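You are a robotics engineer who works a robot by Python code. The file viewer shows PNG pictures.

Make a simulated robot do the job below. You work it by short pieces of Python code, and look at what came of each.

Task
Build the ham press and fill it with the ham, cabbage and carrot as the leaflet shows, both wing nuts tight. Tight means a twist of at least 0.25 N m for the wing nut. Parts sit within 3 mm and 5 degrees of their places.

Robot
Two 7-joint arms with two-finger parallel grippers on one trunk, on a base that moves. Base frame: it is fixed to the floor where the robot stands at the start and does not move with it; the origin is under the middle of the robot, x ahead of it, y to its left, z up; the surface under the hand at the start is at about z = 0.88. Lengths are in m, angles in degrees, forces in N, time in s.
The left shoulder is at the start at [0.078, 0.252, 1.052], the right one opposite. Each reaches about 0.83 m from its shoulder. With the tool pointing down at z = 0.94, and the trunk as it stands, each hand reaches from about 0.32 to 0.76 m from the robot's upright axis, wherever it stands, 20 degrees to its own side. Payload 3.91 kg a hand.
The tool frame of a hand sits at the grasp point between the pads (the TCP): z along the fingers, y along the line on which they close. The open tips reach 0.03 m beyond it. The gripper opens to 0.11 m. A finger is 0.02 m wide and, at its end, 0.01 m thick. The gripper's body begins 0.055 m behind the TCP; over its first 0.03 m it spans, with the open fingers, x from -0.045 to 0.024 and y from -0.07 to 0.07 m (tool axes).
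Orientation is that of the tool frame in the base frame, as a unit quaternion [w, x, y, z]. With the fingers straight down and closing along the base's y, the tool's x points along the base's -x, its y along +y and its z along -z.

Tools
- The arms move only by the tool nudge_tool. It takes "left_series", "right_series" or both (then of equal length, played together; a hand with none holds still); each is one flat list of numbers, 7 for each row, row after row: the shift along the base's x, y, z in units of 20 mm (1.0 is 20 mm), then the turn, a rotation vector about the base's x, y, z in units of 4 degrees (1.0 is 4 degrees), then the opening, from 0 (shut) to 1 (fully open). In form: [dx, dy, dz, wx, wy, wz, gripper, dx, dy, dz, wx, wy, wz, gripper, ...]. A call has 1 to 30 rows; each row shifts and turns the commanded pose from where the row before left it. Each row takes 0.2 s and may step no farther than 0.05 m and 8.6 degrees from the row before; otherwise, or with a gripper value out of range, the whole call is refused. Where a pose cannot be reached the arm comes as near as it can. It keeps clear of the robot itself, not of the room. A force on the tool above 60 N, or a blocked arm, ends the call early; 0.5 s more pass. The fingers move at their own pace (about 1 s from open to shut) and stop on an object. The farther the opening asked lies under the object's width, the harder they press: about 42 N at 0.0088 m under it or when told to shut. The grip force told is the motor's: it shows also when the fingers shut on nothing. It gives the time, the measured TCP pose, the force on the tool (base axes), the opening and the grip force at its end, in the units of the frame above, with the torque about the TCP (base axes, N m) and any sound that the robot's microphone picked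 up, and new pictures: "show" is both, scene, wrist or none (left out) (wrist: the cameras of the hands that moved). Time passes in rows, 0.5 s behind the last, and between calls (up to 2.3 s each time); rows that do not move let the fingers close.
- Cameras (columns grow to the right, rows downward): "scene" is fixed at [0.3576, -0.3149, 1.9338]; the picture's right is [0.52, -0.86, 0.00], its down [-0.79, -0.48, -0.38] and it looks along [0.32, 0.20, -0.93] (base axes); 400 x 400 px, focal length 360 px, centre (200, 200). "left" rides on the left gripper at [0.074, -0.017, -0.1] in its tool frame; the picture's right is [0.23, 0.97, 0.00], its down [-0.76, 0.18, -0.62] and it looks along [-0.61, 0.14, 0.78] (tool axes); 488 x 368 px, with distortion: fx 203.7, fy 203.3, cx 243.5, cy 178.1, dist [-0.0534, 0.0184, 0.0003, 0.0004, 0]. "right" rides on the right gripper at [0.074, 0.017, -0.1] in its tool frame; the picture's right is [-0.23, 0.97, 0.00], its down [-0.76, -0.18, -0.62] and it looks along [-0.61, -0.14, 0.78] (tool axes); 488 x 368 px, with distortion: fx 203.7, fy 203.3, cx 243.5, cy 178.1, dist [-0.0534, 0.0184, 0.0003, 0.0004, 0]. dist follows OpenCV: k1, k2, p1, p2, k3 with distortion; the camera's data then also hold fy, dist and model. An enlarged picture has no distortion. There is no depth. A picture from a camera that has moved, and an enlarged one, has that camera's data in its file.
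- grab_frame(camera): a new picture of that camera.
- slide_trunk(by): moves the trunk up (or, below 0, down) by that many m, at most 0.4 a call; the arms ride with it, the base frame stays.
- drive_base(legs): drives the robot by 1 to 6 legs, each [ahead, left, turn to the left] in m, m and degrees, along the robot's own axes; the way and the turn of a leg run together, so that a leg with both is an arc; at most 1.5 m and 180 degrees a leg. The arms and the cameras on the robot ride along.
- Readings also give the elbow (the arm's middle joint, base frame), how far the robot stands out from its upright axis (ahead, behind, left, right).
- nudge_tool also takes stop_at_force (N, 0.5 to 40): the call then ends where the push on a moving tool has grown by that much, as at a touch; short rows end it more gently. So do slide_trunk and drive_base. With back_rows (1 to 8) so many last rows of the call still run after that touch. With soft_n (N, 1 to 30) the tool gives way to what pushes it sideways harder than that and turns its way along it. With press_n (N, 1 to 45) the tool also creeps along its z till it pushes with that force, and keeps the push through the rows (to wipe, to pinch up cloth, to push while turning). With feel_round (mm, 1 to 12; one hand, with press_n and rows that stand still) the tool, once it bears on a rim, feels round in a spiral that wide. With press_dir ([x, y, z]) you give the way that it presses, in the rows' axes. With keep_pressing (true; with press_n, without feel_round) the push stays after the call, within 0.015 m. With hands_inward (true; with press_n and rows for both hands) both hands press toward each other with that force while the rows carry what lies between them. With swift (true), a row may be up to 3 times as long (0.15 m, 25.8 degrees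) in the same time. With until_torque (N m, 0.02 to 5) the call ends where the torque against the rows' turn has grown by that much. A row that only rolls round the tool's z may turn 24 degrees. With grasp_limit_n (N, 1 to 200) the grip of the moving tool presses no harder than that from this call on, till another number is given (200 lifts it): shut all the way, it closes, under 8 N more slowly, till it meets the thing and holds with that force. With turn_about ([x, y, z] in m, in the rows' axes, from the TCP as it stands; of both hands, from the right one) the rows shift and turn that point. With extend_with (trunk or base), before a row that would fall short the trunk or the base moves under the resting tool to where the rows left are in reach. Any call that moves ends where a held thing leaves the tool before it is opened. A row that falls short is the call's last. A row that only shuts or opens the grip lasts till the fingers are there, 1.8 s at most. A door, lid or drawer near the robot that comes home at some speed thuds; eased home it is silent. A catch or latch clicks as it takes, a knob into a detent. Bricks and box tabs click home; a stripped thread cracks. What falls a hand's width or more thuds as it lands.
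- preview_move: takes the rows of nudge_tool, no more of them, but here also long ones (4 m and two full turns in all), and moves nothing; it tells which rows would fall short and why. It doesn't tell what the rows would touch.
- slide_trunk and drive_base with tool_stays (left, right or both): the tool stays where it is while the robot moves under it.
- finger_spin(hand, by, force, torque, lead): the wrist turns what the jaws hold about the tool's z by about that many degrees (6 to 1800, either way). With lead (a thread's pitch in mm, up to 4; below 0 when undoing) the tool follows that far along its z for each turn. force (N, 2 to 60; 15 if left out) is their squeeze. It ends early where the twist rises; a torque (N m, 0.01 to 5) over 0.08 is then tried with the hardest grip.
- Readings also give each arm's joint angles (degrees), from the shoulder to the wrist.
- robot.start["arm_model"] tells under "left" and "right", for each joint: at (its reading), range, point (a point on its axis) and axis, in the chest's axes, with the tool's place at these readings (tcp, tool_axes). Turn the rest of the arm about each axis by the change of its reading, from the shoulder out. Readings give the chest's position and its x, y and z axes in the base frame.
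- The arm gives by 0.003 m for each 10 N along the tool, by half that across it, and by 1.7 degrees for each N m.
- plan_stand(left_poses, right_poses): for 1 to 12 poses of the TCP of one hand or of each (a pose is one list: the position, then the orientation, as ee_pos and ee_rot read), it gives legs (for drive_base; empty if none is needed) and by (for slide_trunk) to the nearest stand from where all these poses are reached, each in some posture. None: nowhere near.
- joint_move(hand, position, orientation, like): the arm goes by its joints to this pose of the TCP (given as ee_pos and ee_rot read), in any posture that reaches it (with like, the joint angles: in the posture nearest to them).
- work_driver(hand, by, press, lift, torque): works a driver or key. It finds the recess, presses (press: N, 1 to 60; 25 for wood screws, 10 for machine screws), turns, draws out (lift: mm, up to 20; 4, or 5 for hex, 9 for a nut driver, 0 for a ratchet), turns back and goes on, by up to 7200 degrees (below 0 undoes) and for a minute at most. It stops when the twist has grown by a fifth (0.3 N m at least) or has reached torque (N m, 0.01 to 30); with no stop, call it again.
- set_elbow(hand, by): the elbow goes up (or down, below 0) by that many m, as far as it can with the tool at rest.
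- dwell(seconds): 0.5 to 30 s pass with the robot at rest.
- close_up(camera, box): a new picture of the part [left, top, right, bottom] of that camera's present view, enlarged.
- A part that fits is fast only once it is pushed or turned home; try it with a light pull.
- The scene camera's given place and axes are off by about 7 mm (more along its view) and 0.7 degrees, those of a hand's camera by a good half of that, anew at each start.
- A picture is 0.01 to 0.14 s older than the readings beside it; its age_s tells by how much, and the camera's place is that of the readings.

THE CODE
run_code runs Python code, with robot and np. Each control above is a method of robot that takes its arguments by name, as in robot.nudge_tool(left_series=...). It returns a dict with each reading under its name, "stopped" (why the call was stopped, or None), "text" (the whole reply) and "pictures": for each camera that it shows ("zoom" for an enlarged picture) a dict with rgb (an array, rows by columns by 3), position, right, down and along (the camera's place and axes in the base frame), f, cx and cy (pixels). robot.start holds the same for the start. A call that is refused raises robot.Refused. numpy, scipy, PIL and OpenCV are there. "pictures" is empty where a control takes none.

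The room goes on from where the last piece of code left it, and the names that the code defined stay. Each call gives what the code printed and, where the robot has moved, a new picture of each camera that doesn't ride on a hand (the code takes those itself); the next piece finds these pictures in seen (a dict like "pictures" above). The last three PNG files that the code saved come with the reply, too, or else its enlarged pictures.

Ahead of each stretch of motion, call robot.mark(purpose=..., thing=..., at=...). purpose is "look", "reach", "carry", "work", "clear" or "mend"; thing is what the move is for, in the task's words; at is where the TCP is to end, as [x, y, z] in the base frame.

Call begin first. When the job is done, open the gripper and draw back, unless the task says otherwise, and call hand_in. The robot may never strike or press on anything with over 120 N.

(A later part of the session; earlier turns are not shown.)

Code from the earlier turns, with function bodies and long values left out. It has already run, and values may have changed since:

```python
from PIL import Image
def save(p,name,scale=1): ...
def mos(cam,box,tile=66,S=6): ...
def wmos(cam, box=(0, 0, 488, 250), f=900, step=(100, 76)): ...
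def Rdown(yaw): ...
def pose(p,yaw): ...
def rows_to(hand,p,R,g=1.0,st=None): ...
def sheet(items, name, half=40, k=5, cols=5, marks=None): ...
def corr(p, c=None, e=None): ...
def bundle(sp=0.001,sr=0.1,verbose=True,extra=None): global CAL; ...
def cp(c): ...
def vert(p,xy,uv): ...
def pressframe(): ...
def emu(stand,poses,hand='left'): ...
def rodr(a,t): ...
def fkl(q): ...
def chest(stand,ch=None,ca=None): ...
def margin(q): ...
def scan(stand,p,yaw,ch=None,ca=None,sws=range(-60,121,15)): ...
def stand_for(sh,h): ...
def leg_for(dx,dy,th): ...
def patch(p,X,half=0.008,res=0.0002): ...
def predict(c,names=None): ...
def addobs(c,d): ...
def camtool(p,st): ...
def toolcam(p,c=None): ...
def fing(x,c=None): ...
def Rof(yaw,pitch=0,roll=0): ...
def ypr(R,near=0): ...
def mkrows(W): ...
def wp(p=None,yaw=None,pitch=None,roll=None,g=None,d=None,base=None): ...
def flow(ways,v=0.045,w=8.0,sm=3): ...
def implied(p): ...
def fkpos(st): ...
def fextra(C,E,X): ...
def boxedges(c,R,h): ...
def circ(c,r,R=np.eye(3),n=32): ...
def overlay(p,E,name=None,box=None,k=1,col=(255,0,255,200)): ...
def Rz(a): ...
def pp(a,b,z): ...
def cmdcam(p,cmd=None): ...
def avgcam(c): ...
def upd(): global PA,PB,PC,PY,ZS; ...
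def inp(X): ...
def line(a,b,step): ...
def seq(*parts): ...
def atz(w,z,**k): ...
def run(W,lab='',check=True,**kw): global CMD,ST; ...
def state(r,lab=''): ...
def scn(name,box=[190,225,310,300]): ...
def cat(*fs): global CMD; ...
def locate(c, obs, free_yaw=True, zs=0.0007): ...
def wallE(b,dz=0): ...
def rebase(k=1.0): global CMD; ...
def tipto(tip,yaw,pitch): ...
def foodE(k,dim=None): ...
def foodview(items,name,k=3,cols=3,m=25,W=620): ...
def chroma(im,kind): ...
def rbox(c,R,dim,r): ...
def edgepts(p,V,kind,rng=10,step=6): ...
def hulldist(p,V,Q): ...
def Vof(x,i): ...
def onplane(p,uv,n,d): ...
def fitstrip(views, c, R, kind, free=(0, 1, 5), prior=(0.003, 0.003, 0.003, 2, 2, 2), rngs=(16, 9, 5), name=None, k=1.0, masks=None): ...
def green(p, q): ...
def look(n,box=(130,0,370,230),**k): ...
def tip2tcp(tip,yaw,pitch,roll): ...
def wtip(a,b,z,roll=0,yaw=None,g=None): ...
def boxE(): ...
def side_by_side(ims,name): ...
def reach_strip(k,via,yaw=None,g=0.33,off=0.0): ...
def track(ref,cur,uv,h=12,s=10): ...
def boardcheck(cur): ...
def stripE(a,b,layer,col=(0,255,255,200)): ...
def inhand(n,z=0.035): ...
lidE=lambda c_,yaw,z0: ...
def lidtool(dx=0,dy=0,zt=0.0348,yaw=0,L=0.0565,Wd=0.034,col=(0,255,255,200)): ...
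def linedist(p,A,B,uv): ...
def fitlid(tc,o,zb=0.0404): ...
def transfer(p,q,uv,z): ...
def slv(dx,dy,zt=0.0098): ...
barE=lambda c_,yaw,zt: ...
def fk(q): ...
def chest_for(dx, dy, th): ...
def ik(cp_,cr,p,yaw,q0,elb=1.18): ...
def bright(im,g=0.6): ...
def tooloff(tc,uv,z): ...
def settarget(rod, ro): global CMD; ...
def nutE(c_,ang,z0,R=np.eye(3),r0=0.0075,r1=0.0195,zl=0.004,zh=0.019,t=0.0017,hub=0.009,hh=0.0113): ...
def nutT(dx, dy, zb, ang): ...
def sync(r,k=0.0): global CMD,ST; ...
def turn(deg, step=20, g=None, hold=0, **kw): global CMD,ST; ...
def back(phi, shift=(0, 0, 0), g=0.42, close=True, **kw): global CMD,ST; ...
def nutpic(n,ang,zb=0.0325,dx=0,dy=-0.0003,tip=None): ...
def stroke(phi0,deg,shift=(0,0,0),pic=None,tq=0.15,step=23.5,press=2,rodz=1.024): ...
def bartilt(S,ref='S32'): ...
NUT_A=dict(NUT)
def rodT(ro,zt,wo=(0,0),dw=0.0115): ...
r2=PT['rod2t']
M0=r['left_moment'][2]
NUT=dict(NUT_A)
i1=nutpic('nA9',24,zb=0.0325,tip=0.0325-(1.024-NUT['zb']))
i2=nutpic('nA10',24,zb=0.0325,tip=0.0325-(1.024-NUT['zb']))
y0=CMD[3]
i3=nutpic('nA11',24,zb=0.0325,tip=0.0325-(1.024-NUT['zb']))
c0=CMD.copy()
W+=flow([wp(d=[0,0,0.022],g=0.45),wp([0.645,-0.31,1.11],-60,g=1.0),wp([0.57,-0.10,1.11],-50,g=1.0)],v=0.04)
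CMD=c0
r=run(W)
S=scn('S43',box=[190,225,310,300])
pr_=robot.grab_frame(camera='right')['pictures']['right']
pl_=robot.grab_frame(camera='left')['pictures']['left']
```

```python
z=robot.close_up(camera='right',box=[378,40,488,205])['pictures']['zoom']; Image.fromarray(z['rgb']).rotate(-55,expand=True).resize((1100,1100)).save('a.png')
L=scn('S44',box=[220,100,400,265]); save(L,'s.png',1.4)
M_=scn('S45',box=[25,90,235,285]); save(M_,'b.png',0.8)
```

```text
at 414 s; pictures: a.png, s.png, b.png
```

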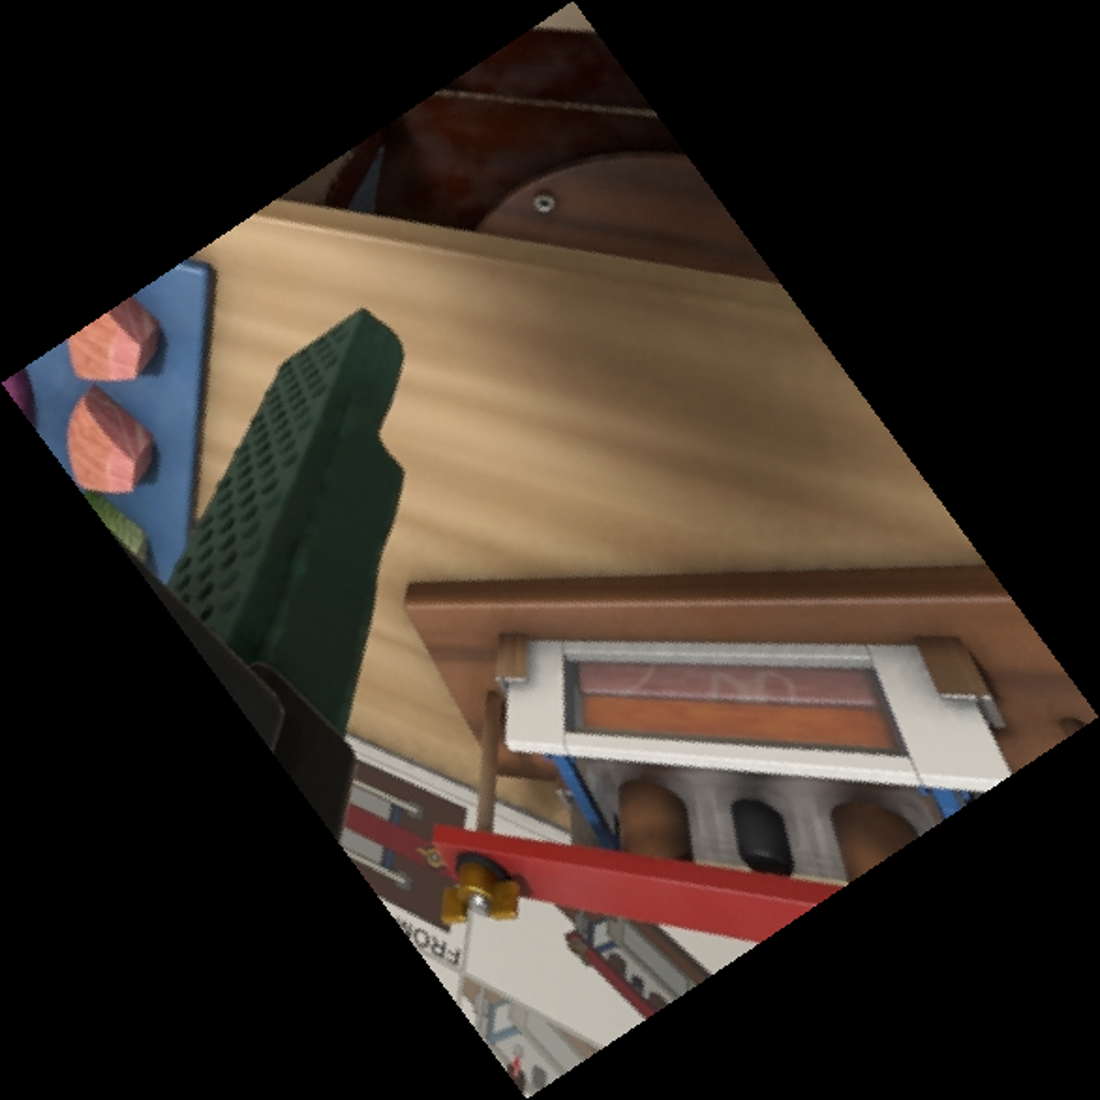

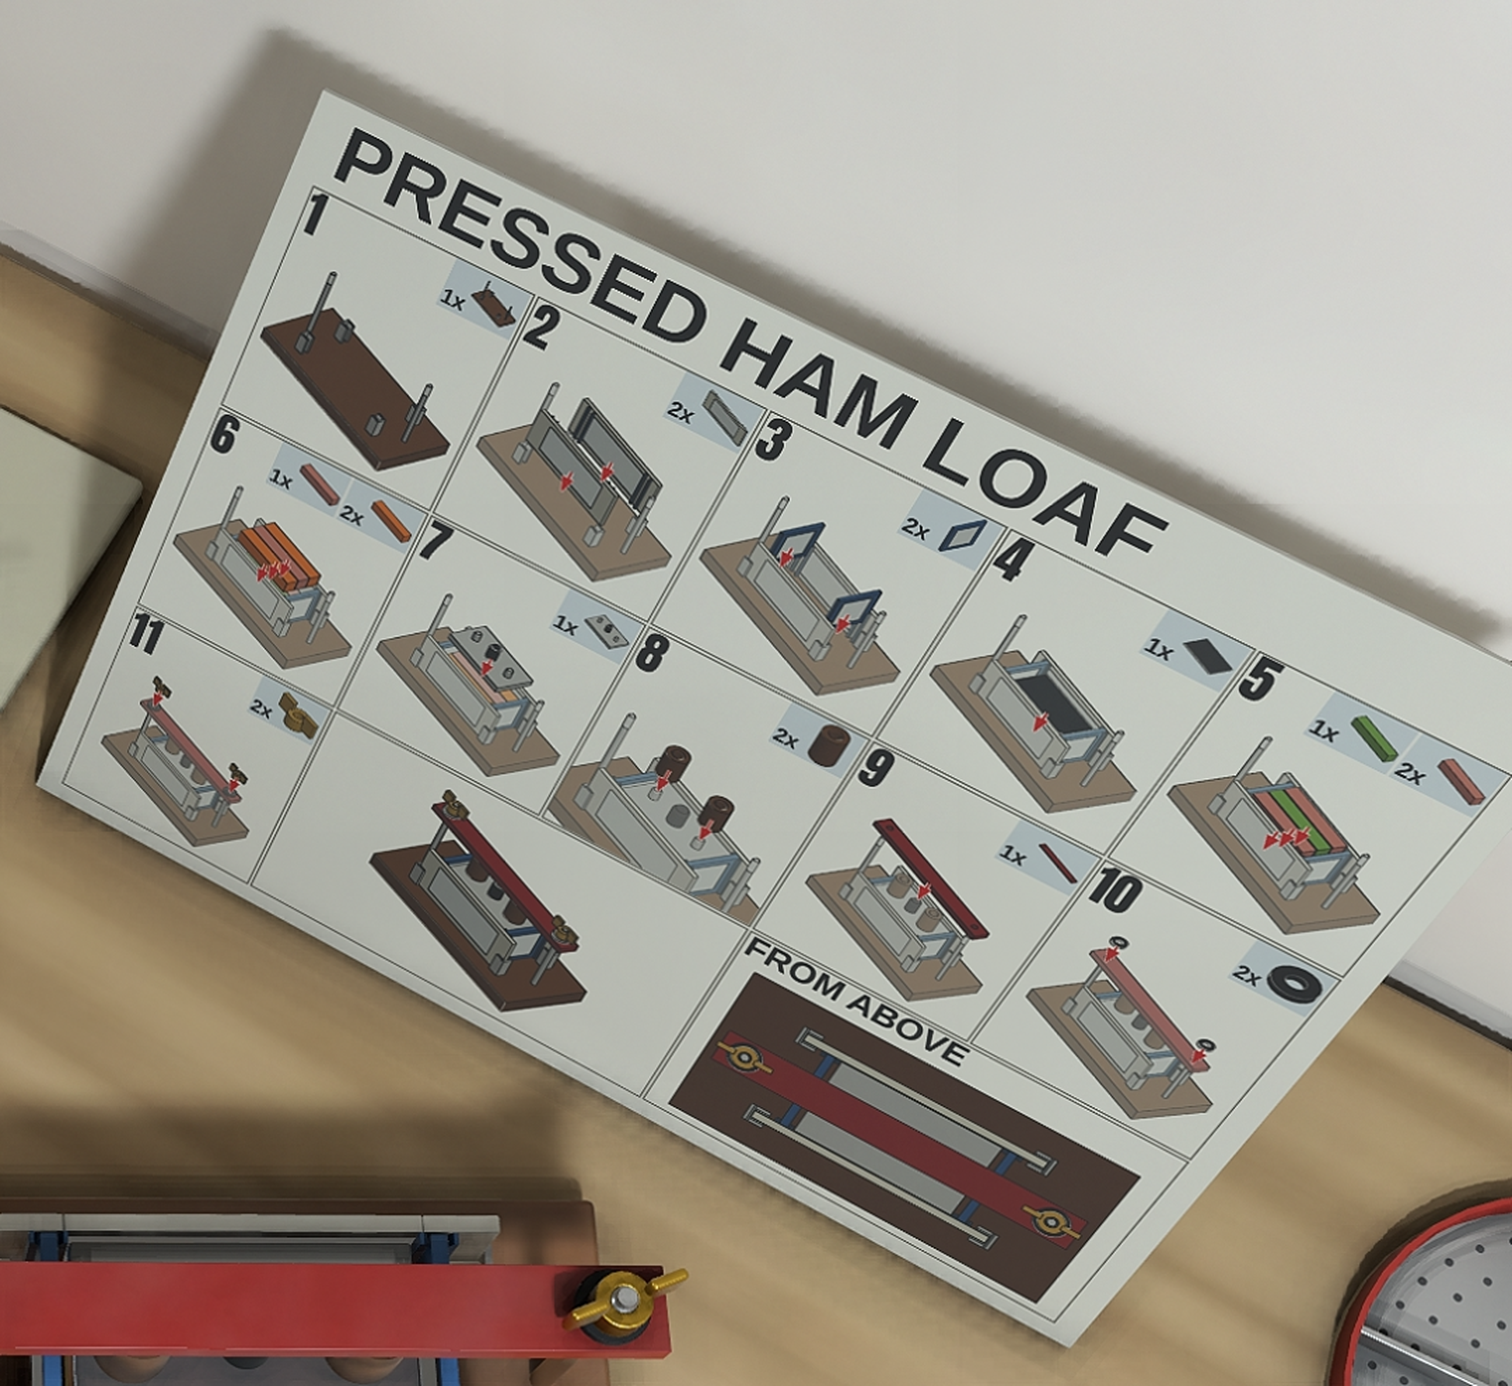

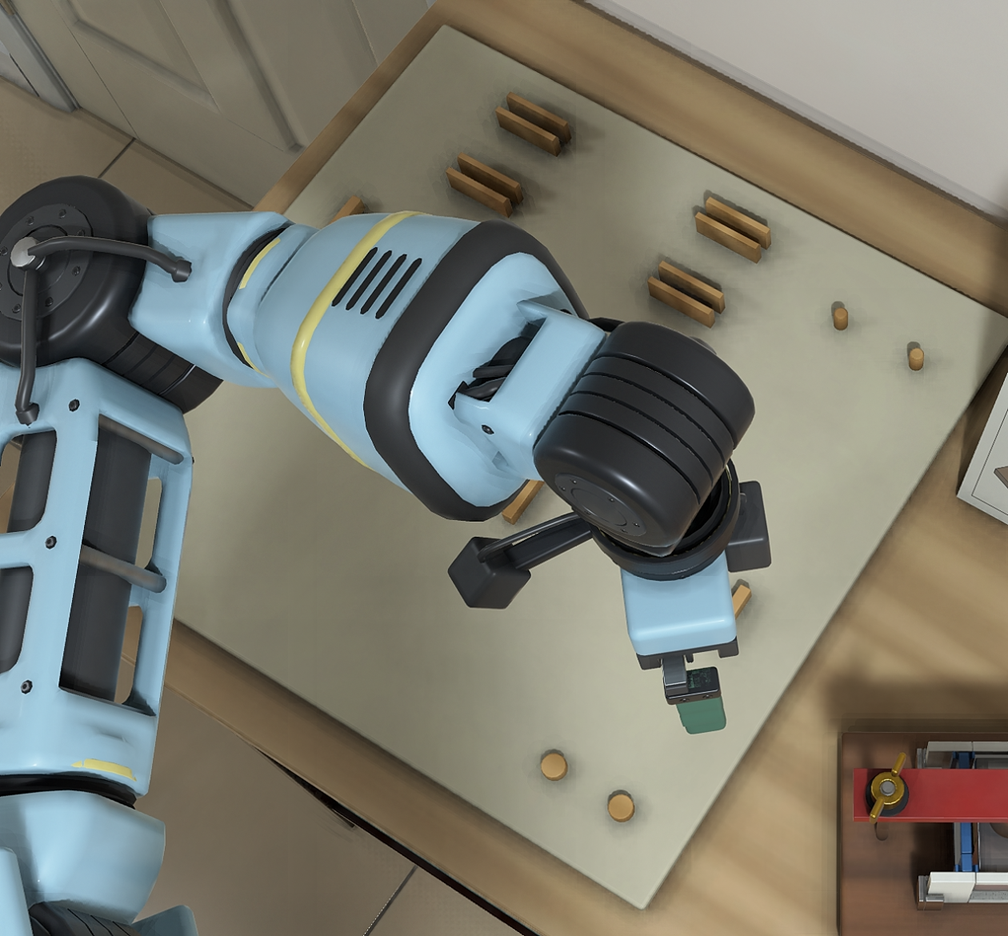

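Request:
hand_in()

```text
Handed in.
```

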